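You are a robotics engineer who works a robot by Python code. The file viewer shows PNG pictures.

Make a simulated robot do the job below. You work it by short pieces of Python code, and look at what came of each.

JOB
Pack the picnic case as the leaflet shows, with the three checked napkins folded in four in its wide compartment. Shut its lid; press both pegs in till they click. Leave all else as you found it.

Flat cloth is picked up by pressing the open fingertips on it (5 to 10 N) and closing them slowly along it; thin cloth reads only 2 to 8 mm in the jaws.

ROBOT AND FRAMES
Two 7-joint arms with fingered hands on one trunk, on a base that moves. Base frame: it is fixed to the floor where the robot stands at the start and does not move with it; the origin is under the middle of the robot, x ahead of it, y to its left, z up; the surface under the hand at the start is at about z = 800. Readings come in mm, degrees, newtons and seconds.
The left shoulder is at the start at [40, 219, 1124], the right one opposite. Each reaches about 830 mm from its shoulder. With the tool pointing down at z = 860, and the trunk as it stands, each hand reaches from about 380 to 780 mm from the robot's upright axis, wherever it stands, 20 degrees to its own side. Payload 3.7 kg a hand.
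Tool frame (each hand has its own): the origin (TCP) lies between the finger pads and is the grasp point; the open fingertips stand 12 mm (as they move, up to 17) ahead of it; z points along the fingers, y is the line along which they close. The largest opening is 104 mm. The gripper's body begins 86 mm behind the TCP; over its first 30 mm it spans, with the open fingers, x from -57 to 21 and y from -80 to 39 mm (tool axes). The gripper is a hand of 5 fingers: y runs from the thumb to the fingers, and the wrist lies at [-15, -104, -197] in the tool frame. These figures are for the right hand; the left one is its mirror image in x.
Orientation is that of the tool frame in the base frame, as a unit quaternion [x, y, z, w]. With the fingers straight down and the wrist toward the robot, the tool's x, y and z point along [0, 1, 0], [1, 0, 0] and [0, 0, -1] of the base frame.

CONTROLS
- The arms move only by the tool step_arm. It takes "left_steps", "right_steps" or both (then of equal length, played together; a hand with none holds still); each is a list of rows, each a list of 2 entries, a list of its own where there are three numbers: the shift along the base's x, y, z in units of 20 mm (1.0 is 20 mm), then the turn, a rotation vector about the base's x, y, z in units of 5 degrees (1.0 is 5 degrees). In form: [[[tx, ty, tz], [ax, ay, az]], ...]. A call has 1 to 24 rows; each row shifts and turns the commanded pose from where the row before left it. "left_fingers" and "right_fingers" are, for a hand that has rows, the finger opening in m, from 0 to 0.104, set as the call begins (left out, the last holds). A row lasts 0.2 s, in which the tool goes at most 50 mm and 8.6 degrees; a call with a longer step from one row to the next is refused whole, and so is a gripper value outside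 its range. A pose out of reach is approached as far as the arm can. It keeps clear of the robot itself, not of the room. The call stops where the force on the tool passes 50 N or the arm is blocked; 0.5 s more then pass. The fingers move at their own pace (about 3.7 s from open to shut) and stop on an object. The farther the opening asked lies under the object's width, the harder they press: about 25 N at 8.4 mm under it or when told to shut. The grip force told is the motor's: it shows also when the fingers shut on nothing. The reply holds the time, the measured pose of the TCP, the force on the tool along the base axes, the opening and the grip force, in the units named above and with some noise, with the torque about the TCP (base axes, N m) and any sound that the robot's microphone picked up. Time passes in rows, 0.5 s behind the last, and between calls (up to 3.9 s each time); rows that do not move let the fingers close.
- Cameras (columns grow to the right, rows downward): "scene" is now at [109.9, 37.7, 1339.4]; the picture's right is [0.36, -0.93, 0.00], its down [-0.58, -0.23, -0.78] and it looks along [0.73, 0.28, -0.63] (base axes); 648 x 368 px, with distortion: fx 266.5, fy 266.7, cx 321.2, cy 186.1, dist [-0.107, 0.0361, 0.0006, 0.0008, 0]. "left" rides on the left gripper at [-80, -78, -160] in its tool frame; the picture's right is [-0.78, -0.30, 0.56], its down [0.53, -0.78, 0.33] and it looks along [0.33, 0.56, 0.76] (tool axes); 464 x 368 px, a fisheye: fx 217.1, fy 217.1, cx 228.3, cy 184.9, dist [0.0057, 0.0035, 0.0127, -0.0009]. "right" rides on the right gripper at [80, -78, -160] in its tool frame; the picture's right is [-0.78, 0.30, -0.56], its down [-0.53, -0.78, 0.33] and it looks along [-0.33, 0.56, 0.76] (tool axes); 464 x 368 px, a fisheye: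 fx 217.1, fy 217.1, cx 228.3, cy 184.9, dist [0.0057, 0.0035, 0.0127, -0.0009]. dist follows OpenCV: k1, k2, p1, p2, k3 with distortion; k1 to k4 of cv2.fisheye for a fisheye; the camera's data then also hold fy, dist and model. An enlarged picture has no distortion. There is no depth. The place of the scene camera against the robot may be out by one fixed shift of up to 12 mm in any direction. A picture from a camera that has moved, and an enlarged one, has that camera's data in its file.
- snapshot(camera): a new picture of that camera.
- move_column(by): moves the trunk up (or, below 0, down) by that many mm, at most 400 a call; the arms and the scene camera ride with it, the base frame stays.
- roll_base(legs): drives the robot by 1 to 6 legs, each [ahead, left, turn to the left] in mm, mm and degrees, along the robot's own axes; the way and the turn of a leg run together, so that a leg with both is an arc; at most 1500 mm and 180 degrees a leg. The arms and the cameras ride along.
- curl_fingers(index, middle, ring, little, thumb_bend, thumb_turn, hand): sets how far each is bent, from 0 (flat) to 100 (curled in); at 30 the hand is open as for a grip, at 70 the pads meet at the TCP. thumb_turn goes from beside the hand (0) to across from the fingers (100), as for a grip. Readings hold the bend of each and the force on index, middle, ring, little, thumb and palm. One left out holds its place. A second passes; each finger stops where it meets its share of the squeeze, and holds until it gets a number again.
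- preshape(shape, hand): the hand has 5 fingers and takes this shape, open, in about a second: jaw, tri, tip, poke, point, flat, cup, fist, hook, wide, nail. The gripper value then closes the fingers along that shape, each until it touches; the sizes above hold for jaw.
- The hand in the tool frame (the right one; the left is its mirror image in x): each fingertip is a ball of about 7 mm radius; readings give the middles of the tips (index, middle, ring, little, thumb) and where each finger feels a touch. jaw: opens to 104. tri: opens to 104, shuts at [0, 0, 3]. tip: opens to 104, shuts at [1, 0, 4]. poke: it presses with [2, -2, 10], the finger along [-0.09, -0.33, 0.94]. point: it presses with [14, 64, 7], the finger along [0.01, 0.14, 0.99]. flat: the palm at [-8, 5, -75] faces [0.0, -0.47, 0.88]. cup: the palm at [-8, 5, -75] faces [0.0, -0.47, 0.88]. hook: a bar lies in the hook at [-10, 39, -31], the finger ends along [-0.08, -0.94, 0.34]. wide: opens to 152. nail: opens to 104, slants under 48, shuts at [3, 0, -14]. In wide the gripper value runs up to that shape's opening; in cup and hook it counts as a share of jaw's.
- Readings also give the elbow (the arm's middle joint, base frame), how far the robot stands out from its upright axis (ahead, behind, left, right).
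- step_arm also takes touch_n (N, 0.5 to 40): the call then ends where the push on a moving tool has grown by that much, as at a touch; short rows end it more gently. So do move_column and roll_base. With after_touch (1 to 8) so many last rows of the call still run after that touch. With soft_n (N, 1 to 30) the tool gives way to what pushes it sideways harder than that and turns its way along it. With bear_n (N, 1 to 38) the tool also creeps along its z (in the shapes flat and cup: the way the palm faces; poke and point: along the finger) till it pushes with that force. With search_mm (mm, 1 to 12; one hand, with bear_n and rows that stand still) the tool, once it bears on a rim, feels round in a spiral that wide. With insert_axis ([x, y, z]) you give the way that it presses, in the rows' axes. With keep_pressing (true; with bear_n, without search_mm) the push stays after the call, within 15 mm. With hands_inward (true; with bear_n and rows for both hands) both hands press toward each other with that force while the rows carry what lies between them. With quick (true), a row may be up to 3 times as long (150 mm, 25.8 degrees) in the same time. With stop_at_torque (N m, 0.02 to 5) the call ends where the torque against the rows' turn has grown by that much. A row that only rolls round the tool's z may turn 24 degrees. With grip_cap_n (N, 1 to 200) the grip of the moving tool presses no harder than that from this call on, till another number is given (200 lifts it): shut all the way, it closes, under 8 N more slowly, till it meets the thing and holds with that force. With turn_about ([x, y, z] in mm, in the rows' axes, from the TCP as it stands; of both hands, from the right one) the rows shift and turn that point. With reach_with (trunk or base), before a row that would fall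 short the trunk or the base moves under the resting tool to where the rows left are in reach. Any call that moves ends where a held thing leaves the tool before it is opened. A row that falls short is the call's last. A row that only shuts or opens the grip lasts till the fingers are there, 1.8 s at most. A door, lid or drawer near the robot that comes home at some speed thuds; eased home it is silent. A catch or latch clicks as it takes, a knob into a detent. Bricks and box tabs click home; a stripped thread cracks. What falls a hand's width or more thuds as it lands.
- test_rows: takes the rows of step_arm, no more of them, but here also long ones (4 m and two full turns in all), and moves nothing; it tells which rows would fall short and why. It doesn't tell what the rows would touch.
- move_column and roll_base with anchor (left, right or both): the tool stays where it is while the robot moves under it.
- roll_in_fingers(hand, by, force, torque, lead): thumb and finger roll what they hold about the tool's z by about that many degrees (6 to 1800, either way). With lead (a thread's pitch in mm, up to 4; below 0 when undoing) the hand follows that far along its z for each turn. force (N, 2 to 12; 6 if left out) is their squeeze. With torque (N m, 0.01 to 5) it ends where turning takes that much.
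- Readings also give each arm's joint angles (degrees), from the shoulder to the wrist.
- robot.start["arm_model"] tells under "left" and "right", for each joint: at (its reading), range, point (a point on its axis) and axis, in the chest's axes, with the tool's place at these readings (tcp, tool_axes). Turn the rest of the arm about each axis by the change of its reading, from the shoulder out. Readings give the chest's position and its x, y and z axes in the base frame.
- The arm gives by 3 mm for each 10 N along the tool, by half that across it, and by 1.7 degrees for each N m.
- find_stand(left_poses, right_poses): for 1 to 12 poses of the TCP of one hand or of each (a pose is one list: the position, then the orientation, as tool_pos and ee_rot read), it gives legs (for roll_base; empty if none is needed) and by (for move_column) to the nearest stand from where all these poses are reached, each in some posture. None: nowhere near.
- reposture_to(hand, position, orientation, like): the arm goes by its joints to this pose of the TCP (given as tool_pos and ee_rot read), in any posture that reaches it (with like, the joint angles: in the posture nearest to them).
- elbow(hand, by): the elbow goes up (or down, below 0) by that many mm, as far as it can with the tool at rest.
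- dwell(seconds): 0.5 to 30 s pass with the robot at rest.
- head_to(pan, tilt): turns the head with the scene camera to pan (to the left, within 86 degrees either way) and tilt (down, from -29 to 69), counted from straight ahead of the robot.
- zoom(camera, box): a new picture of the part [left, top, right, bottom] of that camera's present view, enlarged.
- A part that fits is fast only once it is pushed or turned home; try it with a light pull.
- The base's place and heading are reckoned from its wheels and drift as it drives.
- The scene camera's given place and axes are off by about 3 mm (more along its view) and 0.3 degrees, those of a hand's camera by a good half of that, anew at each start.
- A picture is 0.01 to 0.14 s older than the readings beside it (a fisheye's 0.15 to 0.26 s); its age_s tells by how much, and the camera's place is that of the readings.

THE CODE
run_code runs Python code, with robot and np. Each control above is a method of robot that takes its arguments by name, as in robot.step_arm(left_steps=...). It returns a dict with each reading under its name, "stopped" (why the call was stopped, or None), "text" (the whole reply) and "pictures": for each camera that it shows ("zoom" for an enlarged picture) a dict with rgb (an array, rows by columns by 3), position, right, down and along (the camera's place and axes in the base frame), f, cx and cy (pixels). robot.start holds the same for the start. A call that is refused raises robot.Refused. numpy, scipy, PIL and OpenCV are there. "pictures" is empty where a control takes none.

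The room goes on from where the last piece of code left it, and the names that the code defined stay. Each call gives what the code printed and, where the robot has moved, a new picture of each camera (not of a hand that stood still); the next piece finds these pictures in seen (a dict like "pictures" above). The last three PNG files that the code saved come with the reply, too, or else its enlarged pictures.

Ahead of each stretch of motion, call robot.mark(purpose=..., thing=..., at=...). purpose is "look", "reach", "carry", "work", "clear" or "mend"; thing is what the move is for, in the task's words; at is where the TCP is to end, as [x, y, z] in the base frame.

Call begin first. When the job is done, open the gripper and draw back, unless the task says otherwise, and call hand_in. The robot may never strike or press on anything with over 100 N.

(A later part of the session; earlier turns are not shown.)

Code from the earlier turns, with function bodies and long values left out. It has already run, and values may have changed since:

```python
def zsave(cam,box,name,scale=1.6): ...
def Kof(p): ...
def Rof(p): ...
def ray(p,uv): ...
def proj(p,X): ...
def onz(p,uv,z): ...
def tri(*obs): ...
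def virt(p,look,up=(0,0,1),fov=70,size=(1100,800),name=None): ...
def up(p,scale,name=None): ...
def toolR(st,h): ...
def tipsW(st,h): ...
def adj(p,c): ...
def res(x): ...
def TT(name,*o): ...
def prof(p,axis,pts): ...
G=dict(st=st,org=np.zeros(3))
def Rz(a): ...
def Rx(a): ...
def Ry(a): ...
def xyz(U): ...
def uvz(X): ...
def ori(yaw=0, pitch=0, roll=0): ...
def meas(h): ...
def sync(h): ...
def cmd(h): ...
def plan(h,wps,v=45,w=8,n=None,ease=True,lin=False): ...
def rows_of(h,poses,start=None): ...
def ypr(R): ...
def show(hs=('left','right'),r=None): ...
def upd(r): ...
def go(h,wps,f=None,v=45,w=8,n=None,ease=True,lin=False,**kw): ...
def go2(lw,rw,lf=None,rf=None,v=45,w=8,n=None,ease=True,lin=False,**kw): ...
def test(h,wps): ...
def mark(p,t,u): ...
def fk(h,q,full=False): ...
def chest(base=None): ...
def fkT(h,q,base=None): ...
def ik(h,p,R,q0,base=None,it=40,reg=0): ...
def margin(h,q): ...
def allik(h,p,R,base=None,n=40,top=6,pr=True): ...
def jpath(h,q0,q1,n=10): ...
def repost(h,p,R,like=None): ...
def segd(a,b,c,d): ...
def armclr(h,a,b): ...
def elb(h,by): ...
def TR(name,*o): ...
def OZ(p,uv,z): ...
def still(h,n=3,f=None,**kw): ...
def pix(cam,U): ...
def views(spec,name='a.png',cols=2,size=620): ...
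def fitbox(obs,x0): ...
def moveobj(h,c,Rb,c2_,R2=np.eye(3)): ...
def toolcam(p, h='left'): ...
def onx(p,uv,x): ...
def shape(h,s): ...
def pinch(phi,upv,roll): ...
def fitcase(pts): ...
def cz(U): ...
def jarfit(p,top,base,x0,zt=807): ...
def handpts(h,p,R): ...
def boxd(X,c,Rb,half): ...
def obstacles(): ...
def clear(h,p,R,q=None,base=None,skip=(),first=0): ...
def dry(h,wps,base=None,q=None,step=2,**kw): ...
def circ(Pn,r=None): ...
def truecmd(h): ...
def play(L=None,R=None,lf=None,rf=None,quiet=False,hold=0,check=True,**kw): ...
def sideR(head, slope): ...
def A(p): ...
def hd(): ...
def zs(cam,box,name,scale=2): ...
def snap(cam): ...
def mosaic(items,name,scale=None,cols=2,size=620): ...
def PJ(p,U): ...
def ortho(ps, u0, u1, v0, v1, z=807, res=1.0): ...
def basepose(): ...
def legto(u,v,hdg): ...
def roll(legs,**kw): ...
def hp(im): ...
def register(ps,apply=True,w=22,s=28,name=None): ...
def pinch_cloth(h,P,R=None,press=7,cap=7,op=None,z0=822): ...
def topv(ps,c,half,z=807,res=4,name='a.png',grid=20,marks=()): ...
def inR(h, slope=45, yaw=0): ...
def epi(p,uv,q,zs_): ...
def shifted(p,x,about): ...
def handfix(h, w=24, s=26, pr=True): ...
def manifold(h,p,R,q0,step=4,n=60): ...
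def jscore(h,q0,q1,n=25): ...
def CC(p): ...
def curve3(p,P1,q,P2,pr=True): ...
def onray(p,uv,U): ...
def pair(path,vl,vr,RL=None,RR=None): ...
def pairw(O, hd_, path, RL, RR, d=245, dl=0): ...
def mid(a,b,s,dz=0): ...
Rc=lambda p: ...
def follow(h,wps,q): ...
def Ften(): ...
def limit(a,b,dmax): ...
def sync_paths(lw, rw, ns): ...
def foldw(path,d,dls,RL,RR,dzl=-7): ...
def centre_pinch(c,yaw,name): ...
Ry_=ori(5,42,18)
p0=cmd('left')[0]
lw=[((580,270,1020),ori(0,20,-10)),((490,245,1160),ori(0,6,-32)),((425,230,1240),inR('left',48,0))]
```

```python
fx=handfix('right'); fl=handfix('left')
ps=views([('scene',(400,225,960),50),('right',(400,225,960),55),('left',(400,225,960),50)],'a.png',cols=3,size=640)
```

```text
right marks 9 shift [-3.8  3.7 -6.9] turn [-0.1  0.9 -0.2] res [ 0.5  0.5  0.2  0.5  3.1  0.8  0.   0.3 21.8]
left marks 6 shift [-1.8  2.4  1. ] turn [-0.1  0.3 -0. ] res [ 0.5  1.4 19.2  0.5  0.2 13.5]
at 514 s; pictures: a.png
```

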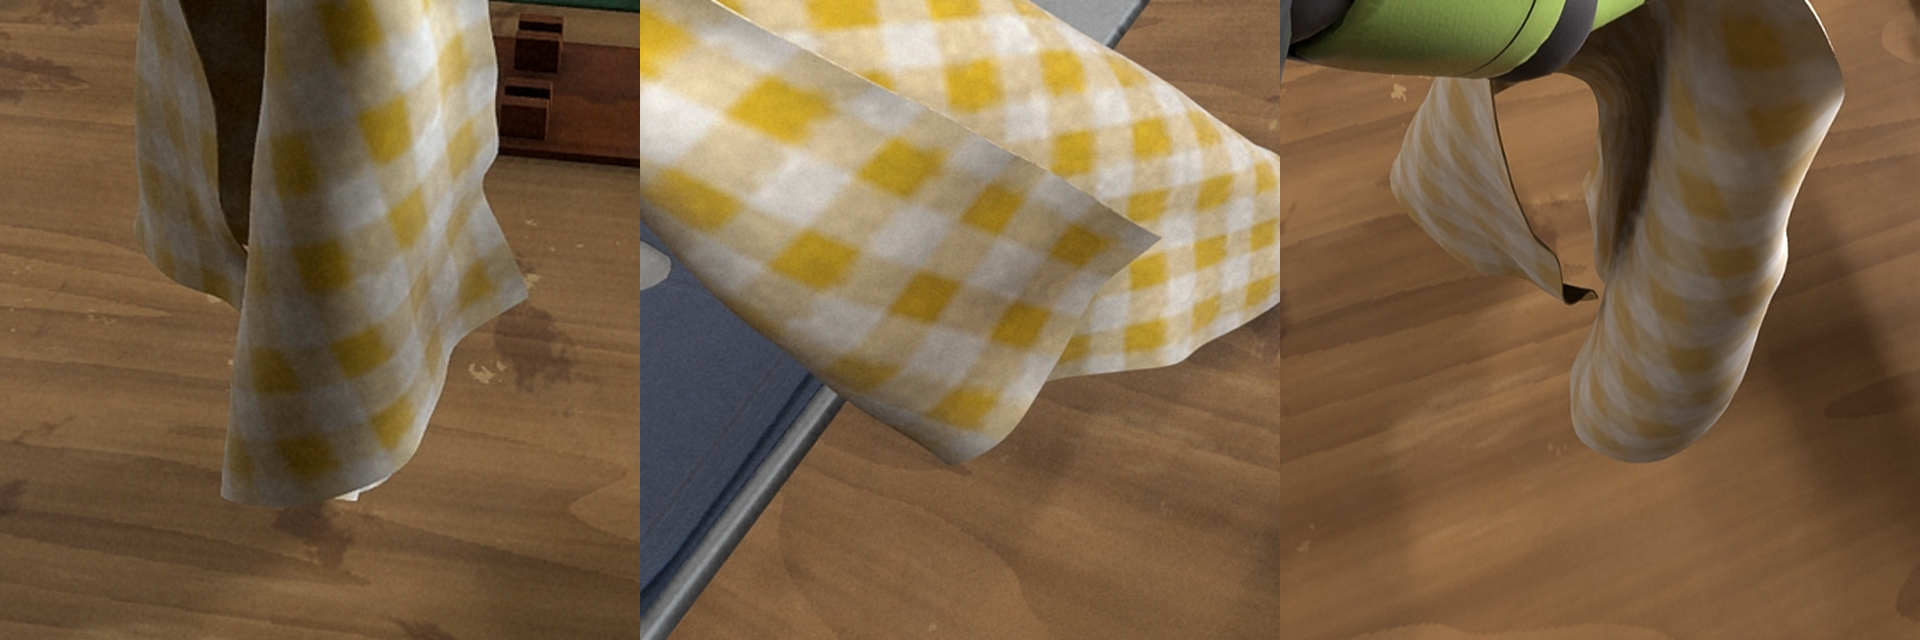

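```python
pr_=shifted(ps[1],*fx)
B=TR('B',(ps[0],(527,296)),(pr_,(1160,238)))
e1=curve3(pr_,[(1110,207),(1060,177),(980,135),(880,85)],ps[0],[(527,296),(505,245),(483,185),(497,152),(497,80),(490,0)])
e2=curve3(pr_,[(1125,265),(1095,295),(1070,345),(1040,400)],ps[0],[(527,296),(490,318),(452,345),(440,390),(415,450),(380,482)])
TR('sq',(ps[0],(476,285)),(pr_,(1080,246)))
```

```text
B [412.7 160.1 968.7] [0. 0.]
   (1110, 207) [412.9 167.1 986.4] 0.1 
   (1060, 177) [ 412.7  172.8 1003.4] 0.0 
   (980, 135) [ 407.5  170.7 1032.2] 0.1 
   (880, 85) [ 402.6  171.3 1059.7] 0.1 
   (1125, 265) [402.6 171.2 966.2] 0.0 
   (1095, 295) [392.1 181.5 961.8] 0.1 
   (1070, 345) [375.5 182.5 958.9] 0.1 
   (1040, 400) [357.9 186.3 954.3] 0.1 
sq [400.2 175.  982. ] [0.1 0.1]
at 514 s; pictures: none, as the robot has not moved
```

```python
Rr=inR('right',16,40); tg=np.array([409,171.5,986.])-3*Rr[:,2]
wp=[(tg-Rr[:,2]*85,inR('right',22,26)),(tg-Rr[:,2]*32,Rr)]
test('right',wp+[(tg,Rr)])
mark('reach','yellow napkin: its side corner',tg)
go('right',wp,v=22,w=6,f=22,hold=1)
fx=handfix('right')
ps=views([('scene',(410,165,980),26),('right',(410,165,980),48)],'a.png',cols=2,size=700)
pr_=shifted(ps[1],*fx)
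```

```text
right every row is in reach
right fingertips at the last pose, as now bent (base frame): [[323.0, 331.0, 987.0], [358.0, 287.0, 991.0], [367.0, 278.0, 978.0], [375.0, 272.0, 969.0], [306.0, 298.0, 986.0]]
R [431.2 146.5 995.7] ypr [39.6 -0.4 73.8] d [0.6 0.8 0.1] F [0.1 0.2 1.2] Tq [-0.2, -0.04, 0.07] op 22.3 grip 0.0 [0.0, 0.0, 0.1, 0.1, 0.0, 0.1] elb [ 219. -217. 1029.] q [70, 24, -67, 62, 140, -60, 2]
right marks 5 shift [-5.6  4.9 -7.8] turn [0.2 0.8 0.4] res [ 1.9  1.1  0.3 32.2 14.4]
at 517 s; pictures: scene, right, a.png
```

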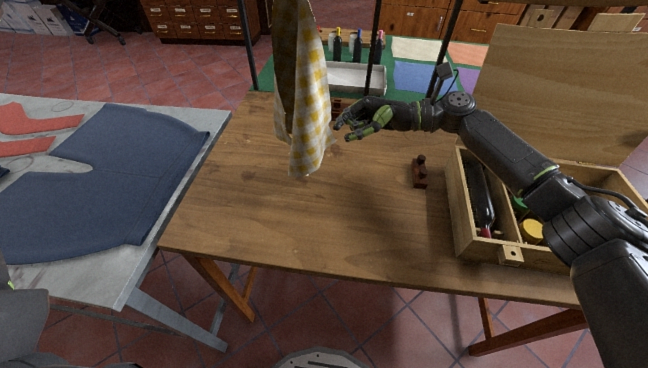

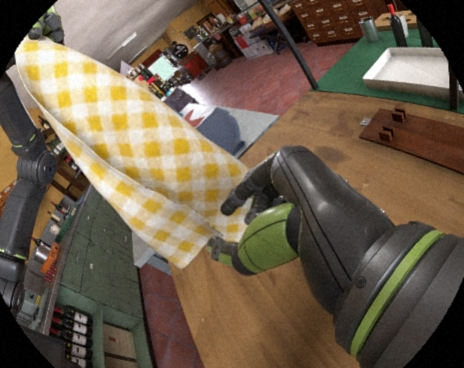

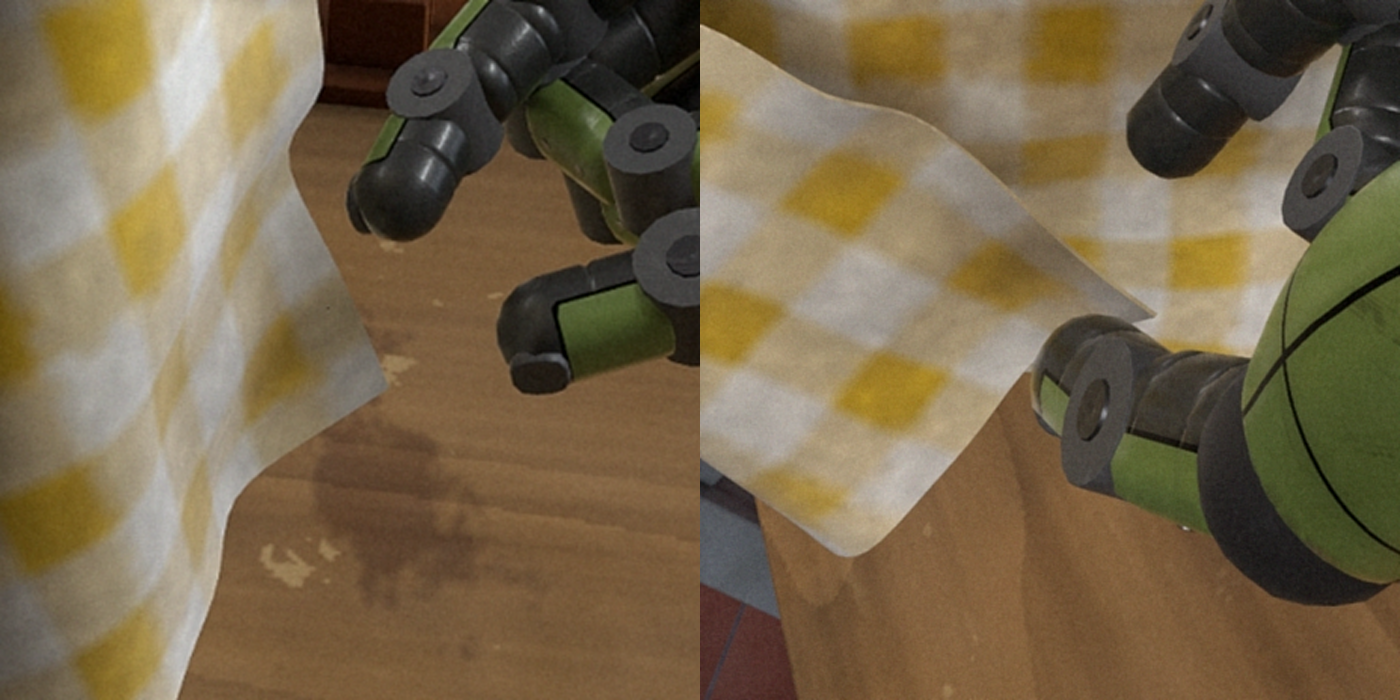

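```python
I_=TR('idx',(ps[0],(405,195)),(pr_,(1175,132))); T_=TR('thumb',(ps[0],(540,322)),(pr_,(1085,368)))
B=TR('B',(ps[0],(388,386)),(pr_,(1157,316))); S=TR('sq',(ps[0],(280,368)),(pr_,(1000,277)))
mid_=(I_+T_)/2; Pp=B*.3+S*.7+[0,0,2]; d=(Pp-mid_)@Rr; print(Pp,d)
```

```text
idx [437.9 161.  988.9] [0.5 0.5]
thumb [410.1 138.2 989.8] [0.4 0.4]
B [416.2 159.9 969.1] [0.2 0.2]
sq [402.4 175.1 982.9] [0.4 0.4]
[406.5 170.5 980.8] [-0.7  0.1 28.5]
at 517 s; pictures: none, as the robot has not moved
```

```python
p0=cmd('right')[0]
go('right',[(p0+Rr@np.array([0,0,29.5]),Rr)],v=10,quiet=True)
still('right',6,f=0,grip_cap_n=11)
print(G['st']['right_fingertips'], np.linalg.norm(meas('left')[0]-meas('right')[0]))
RLy_=inR('left',88,0); RRy_=inR('right',80,0)
lw1,rw1=pairw((455,165),-15,[(0,1125,0)],RLy_,RRy_,d=272)
lw=[((445,262,1215),inR('left',60,-4)),((470,285,1175),inR('left',75,-10)),(lw1[0][0]+[0,0,-6],lw1[0][1])]
rw=[((410,105,1015),inR('right',35,24)),((414,58,1070),inR('right',58,4)),(rw1[0][0]+[0,0,2],rw1[0][1])]
a,b=sync_paths(lw,rw,[5,5,5]); print([round(np.linalg.norm(x[0]-y[0])) for x,y in zip(a,b)])
mark('work','yellow napkin: spread it between both hands',(455,165,1125))
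play(a,b,hold=4)
ps=views([('scene',(455,170,990),105),('left',(470,260,1060),90),('right',(455,180,980),100)],'a.png',cols=3,size=640)
```

```text
R [413.3 167.3 988.5] ypr [39.6 -0.4 73.8] d [ 0.9 -0.1  1. ] F [0.1 0.1 1.9] Tq [-0.27, -0.07, 0.08] op 0.0 grip 10.7 [0.1, 0.1, 0.0, 0.1, 0.0, 0.1] elb [ 215. -218. 1021.] q [68, 24, -68, 67, 139, -55, 4]
[[4.0, 3.0, 3.9], [-9.2, -3.9, -54.8], [-24.9, -7.1, -61.6], [-36.4, -8.7, -68.2], [-3.0, -5.1, 3.5]] 259.5857469122677
[260, 259, 258, 257, 257, 257, 256, 255, 255, 256, 257, 259, 262, 266, 270, 272]
L [ 491.2  299.5 1117.4] ypr [-14.5   0.2  -1.6] d [ 1.   3.1 -1.6] F [-0.2 -0.8  0.3] Tq [0.01, 0.05, 0.0] op 0.0 grip 10.7 [0.1, 0.1, 0.0, 0.0, 0.0, 0.0] elb [ 180.  514. 1201.] q [107, 38, -80, 78, 84, -78, 27]
R [ 420.2   34.  1127.4] ypr [-14.8   0.3  10. ] d [0.4 0.4 0.4] F [-0.8  0.7 -0.2] Tq [-0.01, -0.16, 0.0] op 0.0 grip 10.8 [0.1, 0.1, 0.0, 0.1, 0.0, 0.0] elb [ 165. -246. 1293.] q [128, 30, -102, 97, 87, -79, 86]
at 526 s; pictures: scene, right, left, a.png
```

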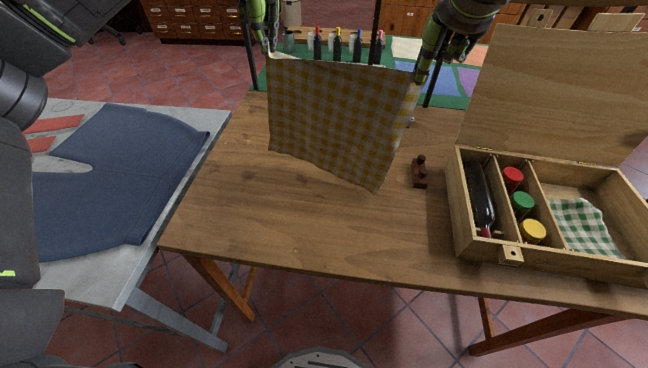

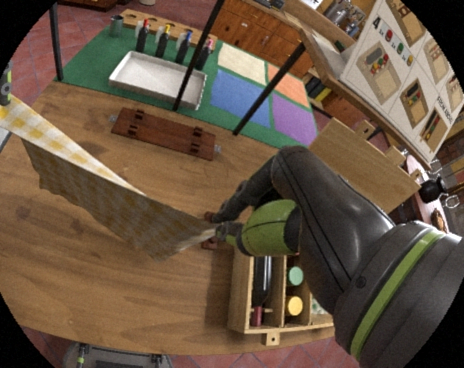

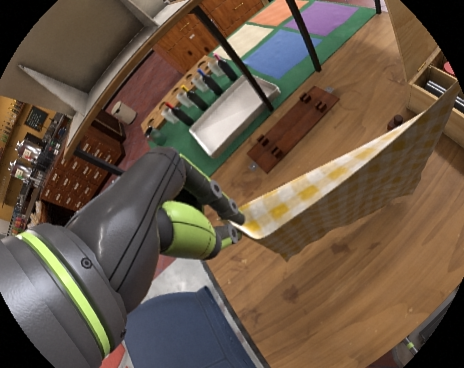

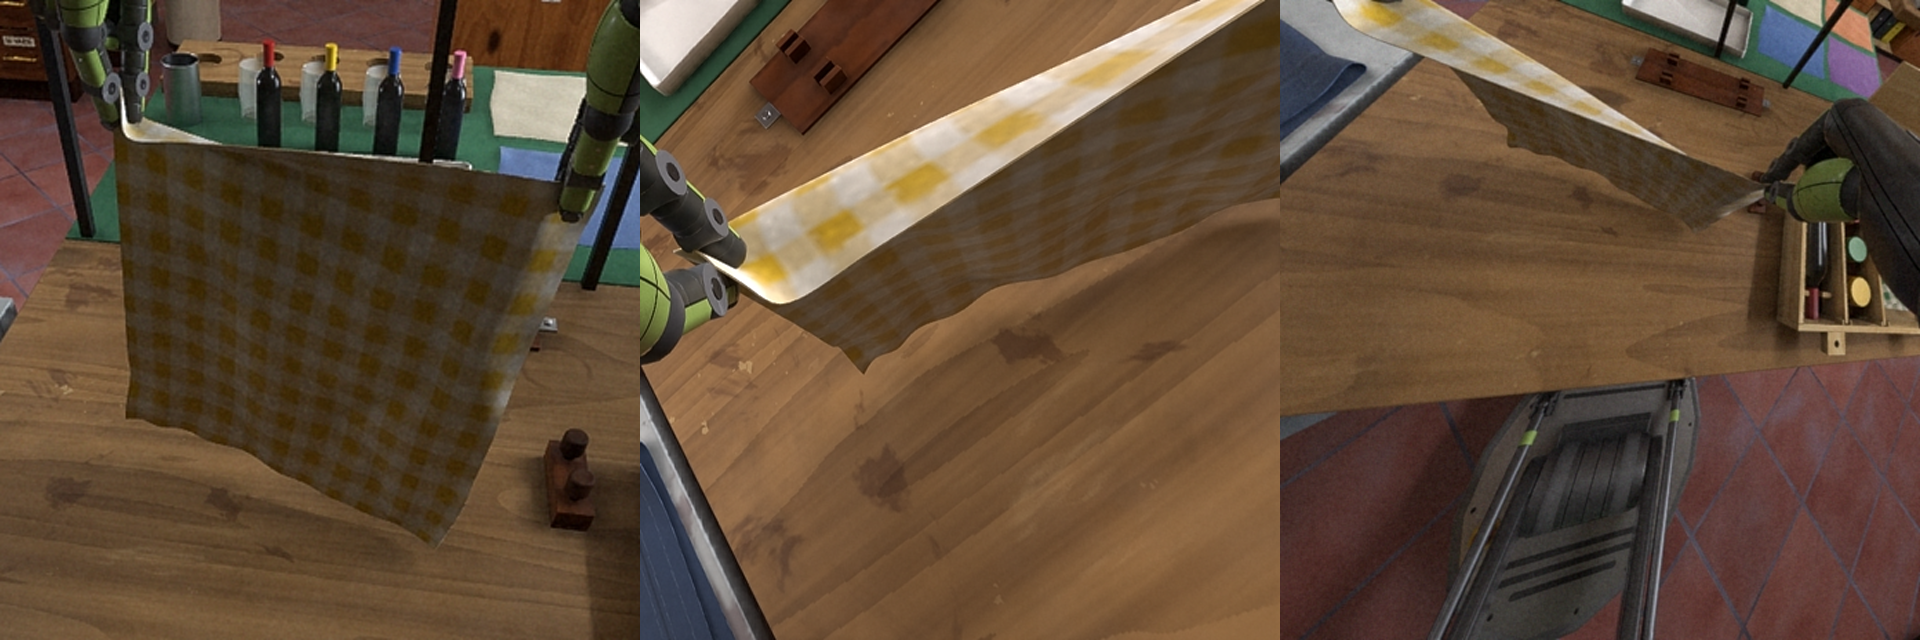

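```python
RLy_=inR('left',32,0)
lw1,rw1=pairw((455,165),-15,[(0,1125,0)],RLy_,RRy_,d=274)
go2([(lw1[0][0]+[0,0,-6],lw1[0][1])],[(rw1[0][0]+[0,0,2],rw1[0][1])],v=10,w=7,hold=4)
ps=views([('scene',(455,170,990),105),('left',(480,280,1100),70),('right',(455,180,980),100)],'a.png',cols=3,size=640)
```

```text
L [ 491.   299.4 1118.4] ypr [-14.5   0.  -57.8] d [ 0.5  2.1 -0.6] F [ 1.   0.  -0.6] Tq [-0.08, 0.03, -0.13] op 0.0 grip 10.7 [0.1, 0.0, 0.1, 0.0, 0.0, 0.0] elb [ 162.  550. 1108.] q [84, 46, -59, 66, 121, -66, 21]
R [ 419.8   32.9 1127.4] ypr [-14.7   0.3  10. ] d [0.2 0.2 0.4] F [-0.7  0.3 -0.1] Tq [-0.06, -0.12, -0.01] op 0.0 grip 11.0 [0.0, 0.0, 0.1, 0.0, 0.1, 0.0] elb [ 165. -246. 1292.] q [128, 30, -102, 97, 87, -79, 86]
at 529 s; pictures: scene, left, a.png
```

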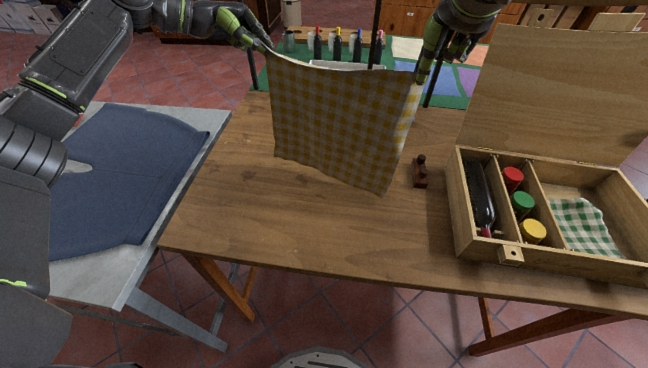

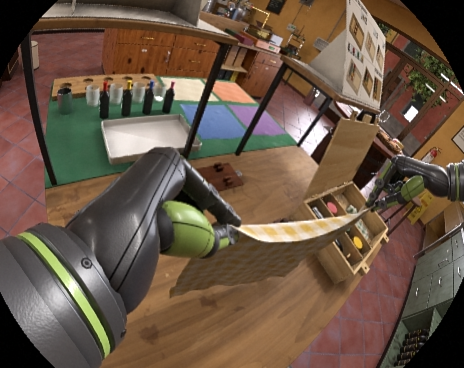

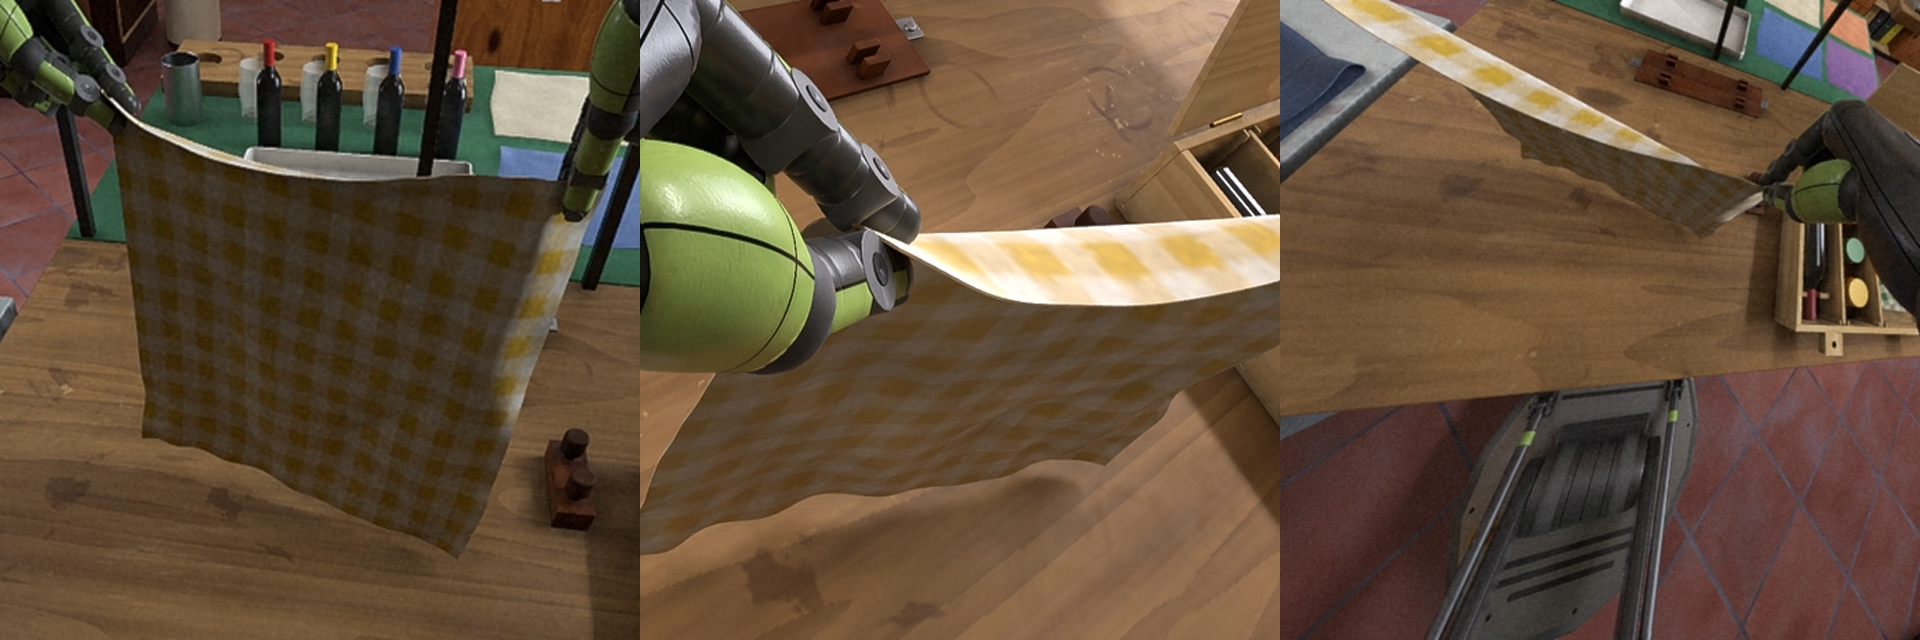

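```python
RLy_=Ry(16)@inR('left',32,0)
lw1,rw1=pairw((455,165),-15,[(0,1125,0)],RLy_,RRy_,d=285)
go2([(lw1[0][0]+[0,0,-6],lw1[0][1])],[(rw1[0][0]+[0,0,2],rw1[0][1])],v=3,w=4,hold=3)
ps=views([('scene',(455,170,990),105),('left',(480,280,1080),90),('right',(455,180,980),100)],'a.png',cols=3,size=640)
```

```text
L [ 492.5  302.8 1117.9] ypr [  8.9 -28.7 -54. ] d [ 0.6  0.2 -1.1] F [ 0.6 -3.  -0.7] Tq [-0.09, 0.1, -0.16] op 0.0 grip 11.2 [0.0, 0.1, 0.1, 0.0, 0.1, 0.1] elb [ 189.  518. 1137.] q [91, 39, -64, 52, 120, -81, 28]
R [ 418.2   29.2 1127.9] ypr [-14.7   0.3  10.1] d [0.  1.9 0.9] F [-0.   2.5 -0.3] Tq [0.04, -0.14, 0.02] op 0.0 grip 11.1 [0.1, 0.1, 0.1, 0.0, 0.0, 0.1] elb [ 161. -249. 1295.] q [129, 31, -104, 98, 88, -78, 86]
at 531 s; pictures: scene, right, left, a.png
```

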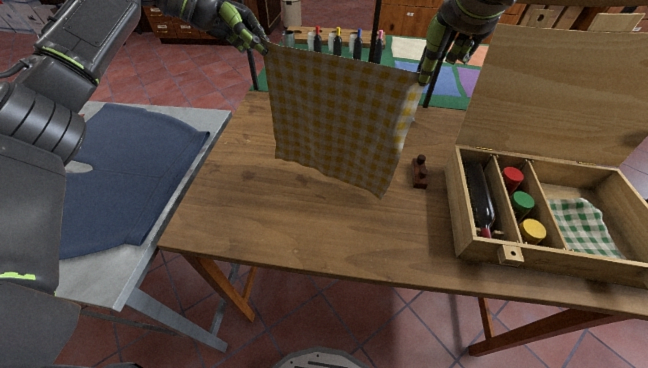

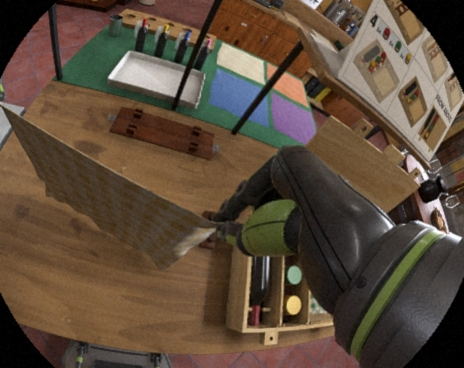

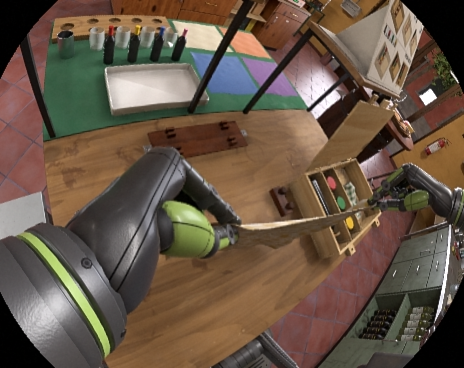

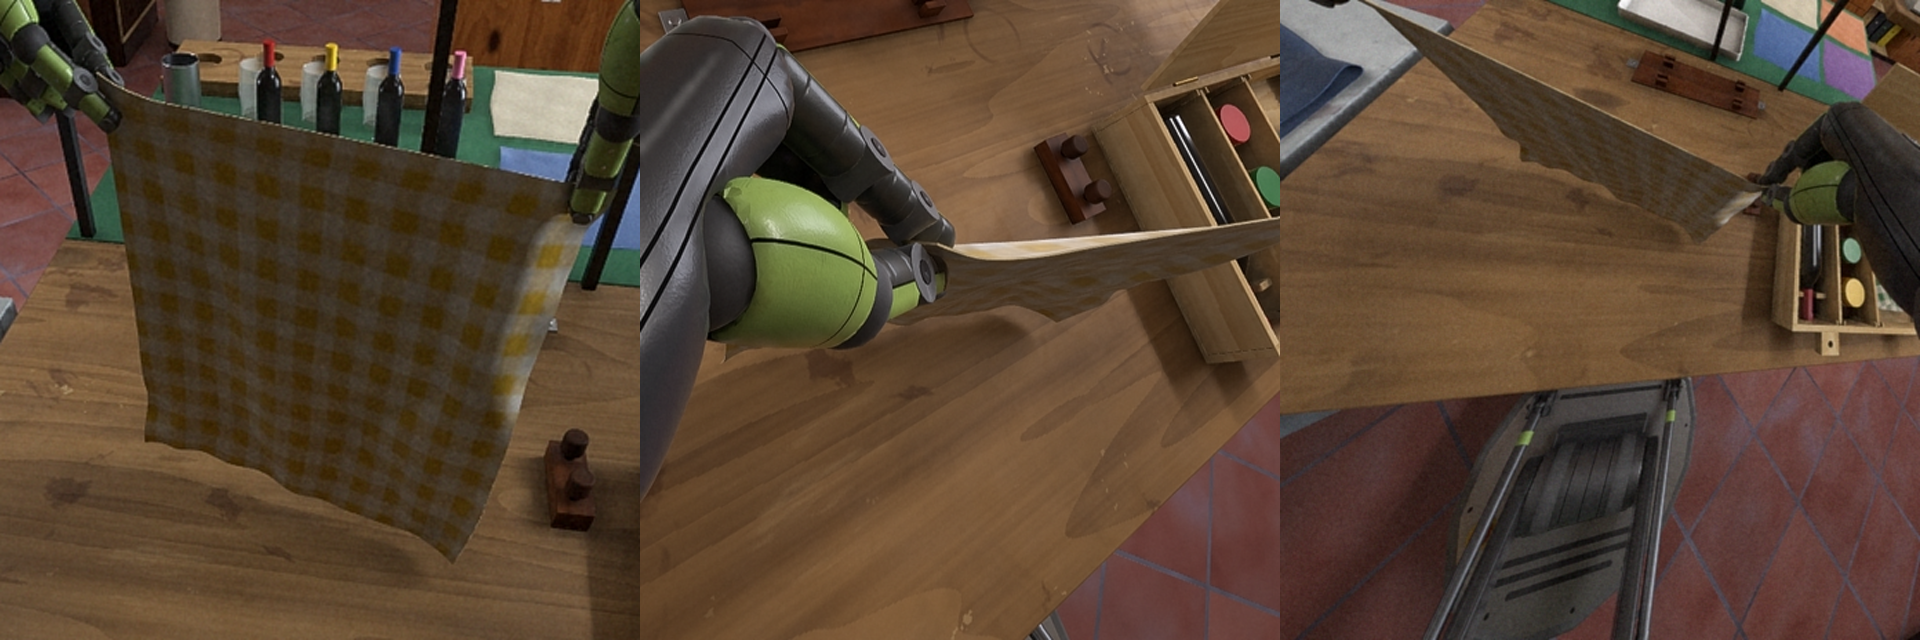

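```python
RLy_=Ry(16)@inR('left',38,0)
path=[(-14,1110,0),(-72,1052,3),(-162,936,10)]
lw,_=pairw((455,165),-15,[(x,z,t*.3) for x,z,t in path],RLy_,RRy_,d=282)
_,rw=pairw((455,165),-15,path,RLy_,RRy_,d=282)
lw=[(p+[0,0,-20],R) for p,R in lw]; rw=[(p+[0,0,2],R) for p,R in rw]
le,_=pairw((455,165),-15,[(-90,880,5),(-20,824,8)],Ry(16)@inR('left',48,0),RRy_,d=282)
q=dry('left',lw+le,step=4); print(q.round()); test('left',lw+le); test('right',rw)
mark('work','yellow napkin: lay the lower half for the first fold',(298,207,930))
go2(lw,rw,v=20,w=5,hold=2)
ps=views([('left',(400,200,820),130),('right',(400,140,820),130),('scene',(380,180,830),80)],'a.png',cols=3,size=600)
pz=zs('scene',[150,90,450,300],None)
topv([pz],(380,190),190,z=808,res=2.4,name='b.png')
```

```text
[ 484.  304. 1101.] e 0 m 35 {}
[367. 334. 971.] e 0 m 44 {}
[428. 318. 863.] e 0 m 50 {'table': (33, 1)}
[472. 306. 824.] e 0 m 48 {'table': (-7, 1)}
[ 69.  36. -72.  52. 110. -67.  11.]
left every row is in reach
left fingertips at the last pose, as now bent (base frame): [[328.0, 461.0, 820.0], [333.0, 512.0, 859.0], [328.0, 528.0, 854.0], [323.0, 539.0, 851.0], [317.0, 467.0, 820.0]]
right every row is in reach
right fingertips at the last pose, as now bent (base frame): [[216.0, 172.0, 935.0], [224.0, 149.0, 994.0], [225.0, 132.0, 999.0], [226.0, 120.0, 1002.0], [210.0, 165.0, 936.0]]
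L [334.7 344.7 914.6] ypr [  7.8 -29.  -47.6] d [-0.3  1.6 -1.4] F [ 0.8 -2.1 -0.3] Tq [-0.07, 0.12, -0.16] op 0.0 grip 10.9 [0.2, 0.1, 0.0, 0.1, 0.0, 0.0] elb [  42.  625. 1076.] q [64, 71, -70, 98, 121, -56, 23]
R [261.7  72.1 938.8] ypr [-16.5  -9.9  10. ] d [-0.3  1.4  0.8] F [ 0.5  1.8 -0.2] Tq [0.05, -0.05, 0.03] op 0.0 grip 11.3 [0.0, 0.0, 0.0, 0.0, 0.1, 0.0] elb [ 200. -234. 1245.] q [116, 28, -110, 132, 73, -75, 127]
at 535 s; pictures: scene, right, left, a.png, b.png
```

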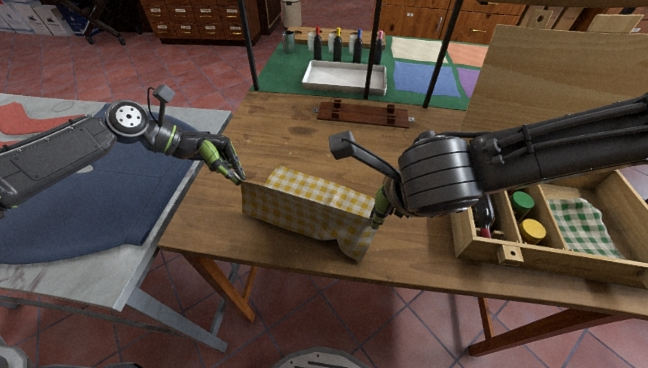

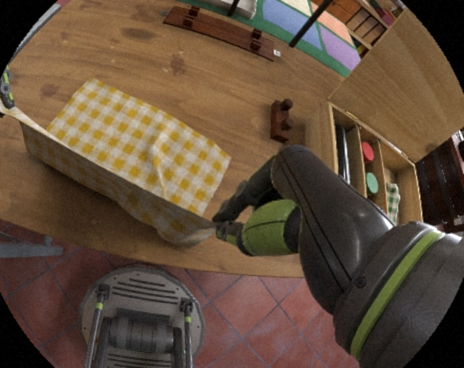

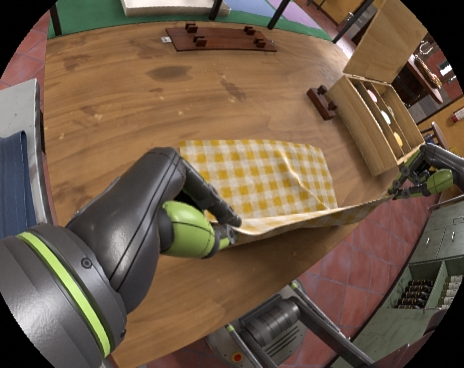

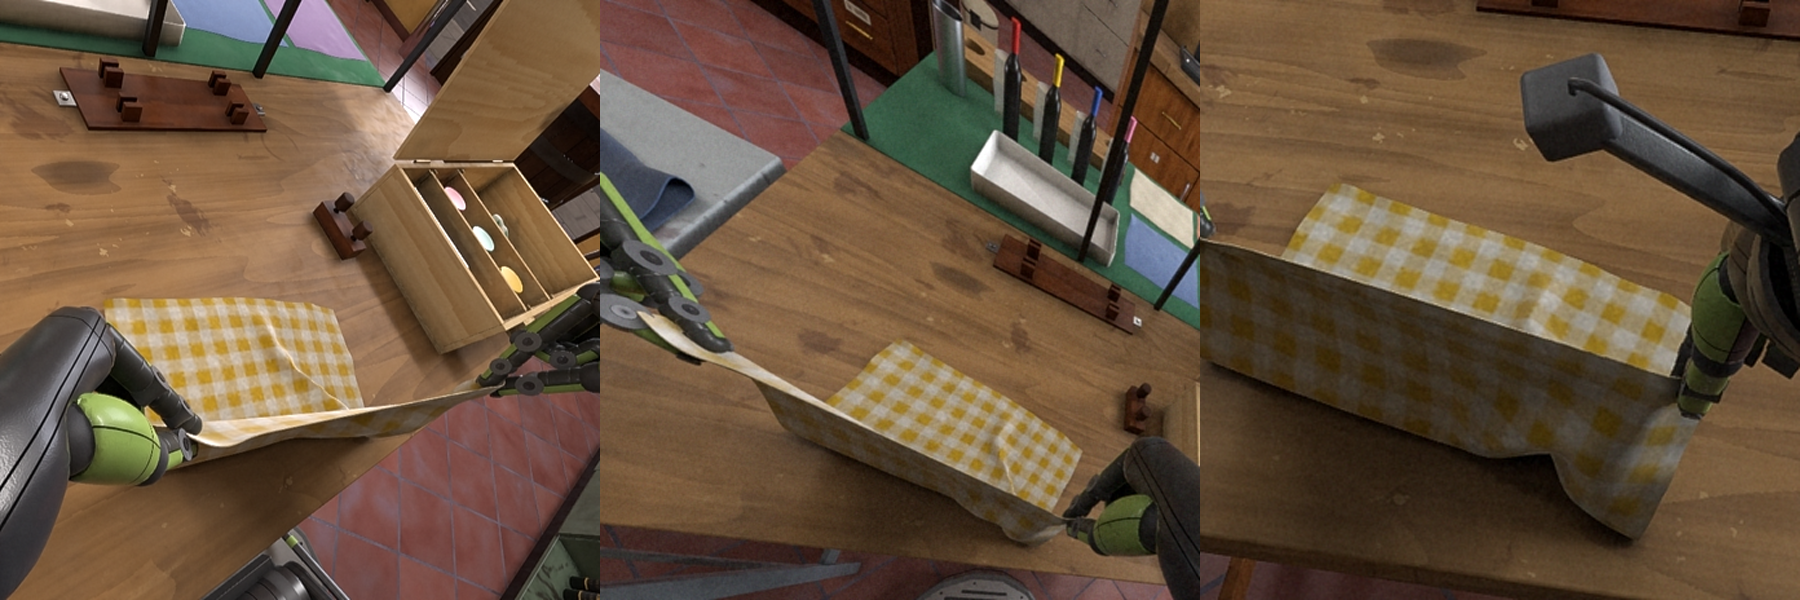

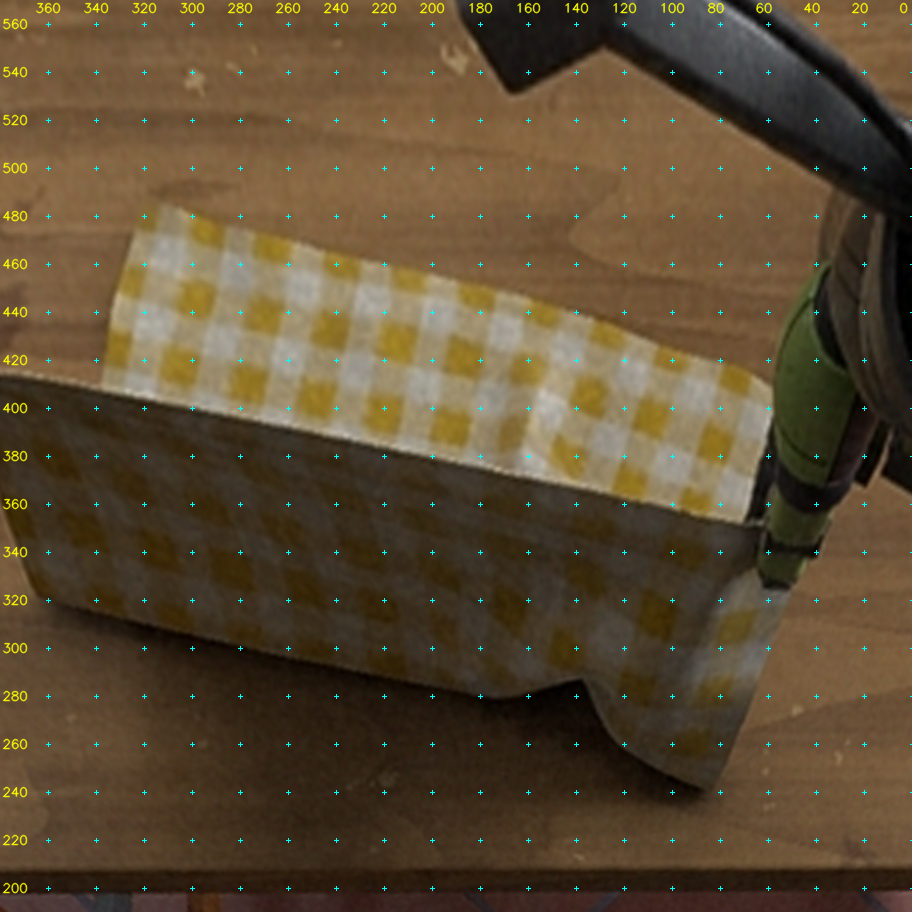

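```python
RRy2=inR('right',75,-35); O0=(480,175); hd0=-8
path=[(0,1128,0),(-14,1110,0),(-72,1052,3),(-162,936,6),(-88,893,8),(-18,831,10)]
lw,_=pairw(O0,hd0,[(x,z,t*.3) for x,z,t in path],RLy_,RRy2,d=282)
_,rw=pairw(O0,hd0,path,RLy_,RRy2,d=282)
lw=[(p+[0,0,-16],R) for p,R in lw]
q=dry('right',rw,step=3); print(q.round()); test('right',rw); test('left',lw)
```

```text
[276.  68. 952.] e 0 m 15 {}
[ 361.   54. 1040.] e 0 m 33 {}
[ 452.   37. 1123.] e 0 m 31 {}
[ 405.   43. 1068.] e 0 m 29 {}
[316.  56. 972.] e 0 m 23 {}
[376.  47. 891.] e 0 m 27 {}
[443.  38. 831.] e 0 m 24 {'pegs': (15, 3), 'table': (9, 0)}
[ 102.   16. -123.   90.   70.  -68.  130.]
right every row is in reach
right fingertips at the last pose, as now bent (base frame): [[399.0, 205.0, 828.0], [393.0, 182.0, 888.0], [386.0, 167.0, 892.0], [380.0, 156.0, 895.0], [390.0, 201.0, 828.0]]
left every row is in reach
left fingertips at the last pose, as now bent (base frame): [[334.0, 475.0, 812.0], [325.0, 531.0, 843.0], [318.0, 544.0, 835.0], [311.0, 554.0, 830.0], [323.0, 478.0, 810.0]]
at 535 s; pictures: scene
```

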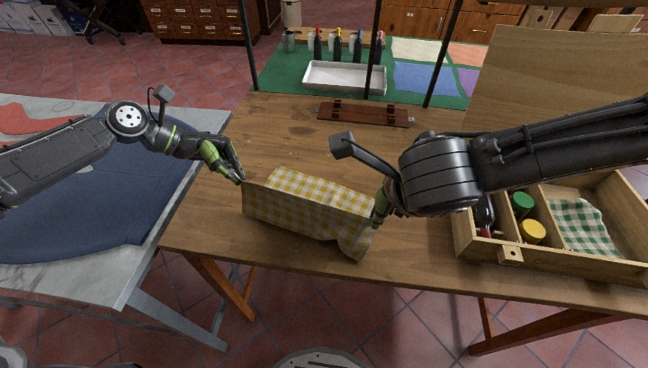

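```python
O0=(475,192)
lw,rw=pairw(O0,hd0,[(-90,1030,0),(0,1130,0)],RLy_,RRy2,d=281)
lw=[(p+[0,0,-16],R) for p,R in lw]
mark('mend','yellow napkin: lift to relay it without the ridge',(475,192,1130))
a,b=sync_paths(lw,rw,[5,5]); play(a,b,hold=4)
ps=views([('scene',(475,190,990),105),('left',(480,230,1000),90),('right',(475,160,980),100)],'a.png',cols=3,size=640)
```

```text
L [ 495.2  332.8 1113. ] ypr [ 11.6 -24.8 -48.6] d [ 0.6  1.6 -1. ] F [ 1.  -1.3 -0.5] Tq [-0.03, 0.09, -0.11] op 0.0 grip 11.3 [0.1, 0.0, 0.1, 0.0, 0.0, 0.0] elb [ 174.  537. 1143.] q [93, 43, -66, 57, 114, -79, 32]
R [ 455.9   53.6 1130.3] ypr [-42.4   0.4  14.8] d [0.5 0.8 0.3] F [-0.8  0.2 -0.3] Tq [0.06, -0.12, 0.09] op 0.0 grip 10.8 [0.0, 0.1, 0.0, 0.1, 0.0, 0.1] elb [ 186. -180. 1305.] q [127, 17, -106, 85, 86, -89, 111]
at 538 s; pictures: scene, right, left, a.png
```

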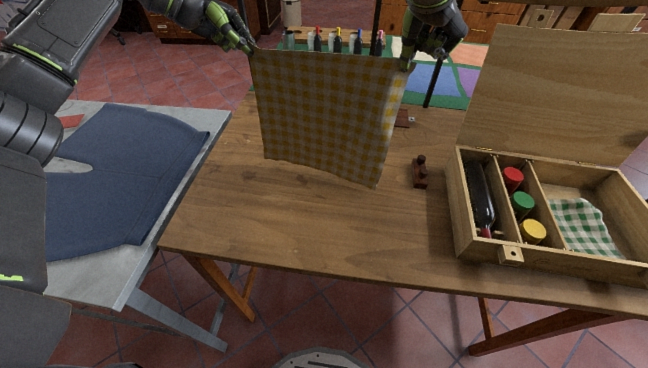

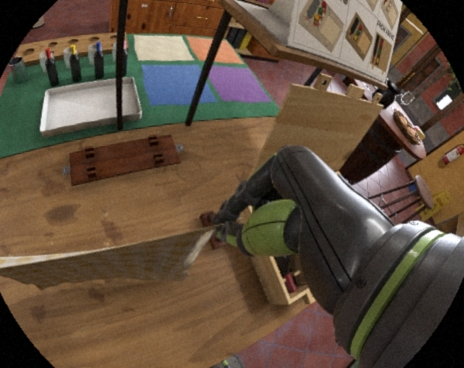

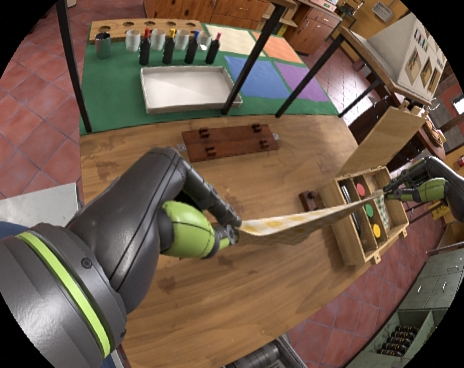

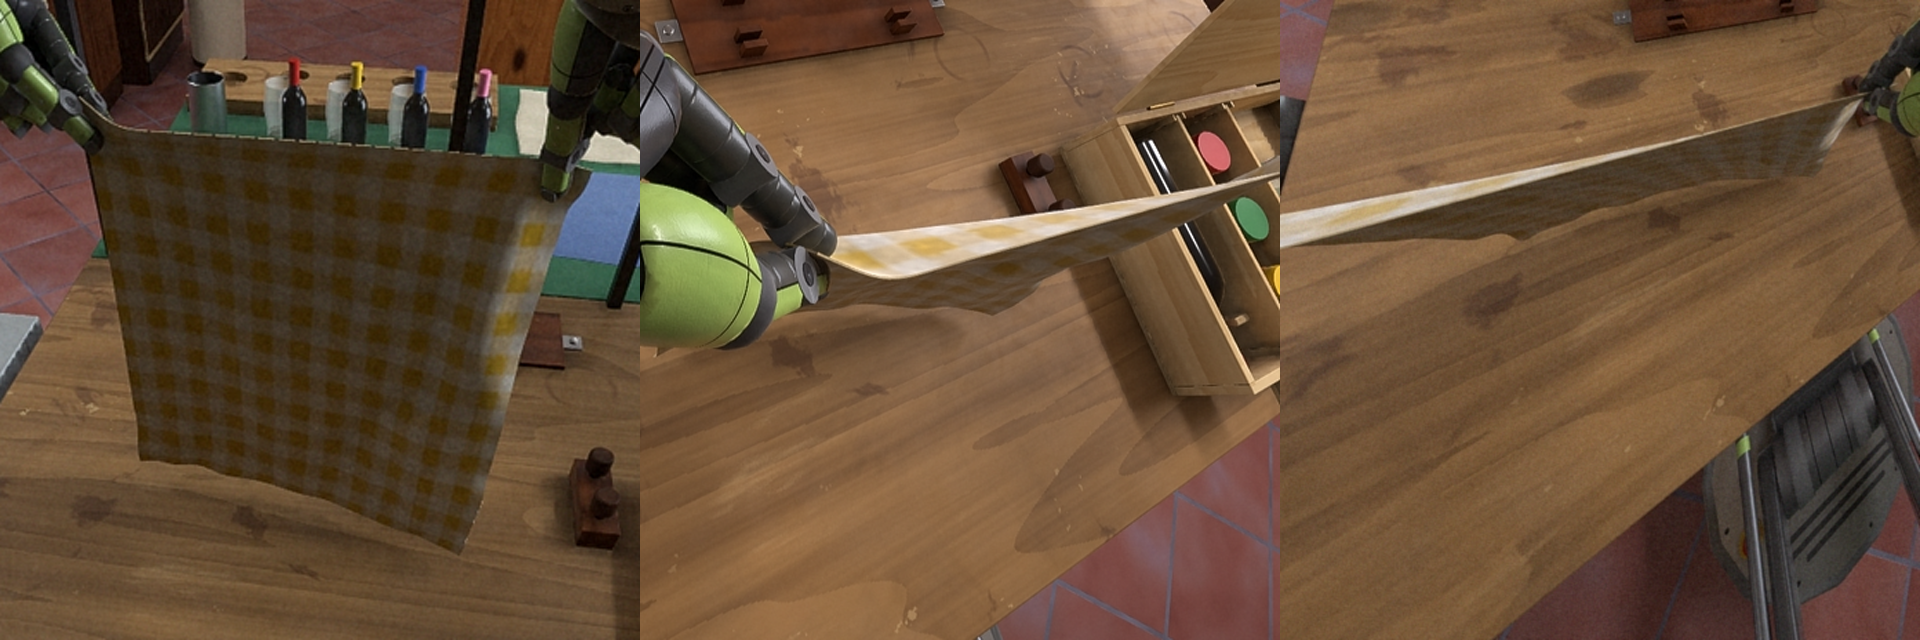

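```python
RRy2=inR('right',77,-15)
path=[(52,1128,0),(28,1098,0),(-35,1066,2),(-100,1010,5),(-162,937,8)]
lw,_=pairw(O0,hd0,[(x,z,t*.3) for x,z,t in path],RLy_,RRy2,d=282)
_,rw=pairw(O0,hd0,path,RLy_,RRy2,d=282)
lw=[(p+[0,0,-20],R) for p,R in lw]; rw=[(p+[0,0,2],R) for p,R in rw]
mark('work','yellow napkin: lay the lower half for the first fold',(315,215,930))
a,b=sync_paths(lw,rw,[3,2,3,4,4]); play(a,b,hold=2)
ps=views([('left',(400,220,820),130),('right',(400,160,820),130),('scene',(400,200,830),80)],'a.png',cols=3,size=600)
pz=zs('scene',[150,90,450,300],None)
topv([pz],(400,200),190,z=808,res=2.4,name='b.png')
```

```text
L [334.2 355.5 915.9] ypr [ 14.4 -28.2 -48.1] d [ 0.   1.3 -1.1] F [ 1.  -2.4 -0.3] Tq [-0.04, 0.11, -0.13] op 0.0 grip 11.0 [0.0, 0.0, 0.0, 0.0, 0.1, 0.0] elb [  20.  634. 1083.] q [61, 75, -69, 103, 119, -50, 29]
R [294.8  75.7 938.9] ypr [-24.4  -7.6  10.9] d [-0.1  0.8 -0.1] F [-0.1  1.7 -0.2] Tq [0.03, -0.08, 0.02] op 0.0 grip 11.3 [0.0, 0.1, 0.0, 0.0, 0.0, 0.0] elb [ 209. -220. 1242.] q [115, 25, -111, 126, 72, -78, 132]
at 542 s; pictures: scene, right, left, a.png, b.png
```

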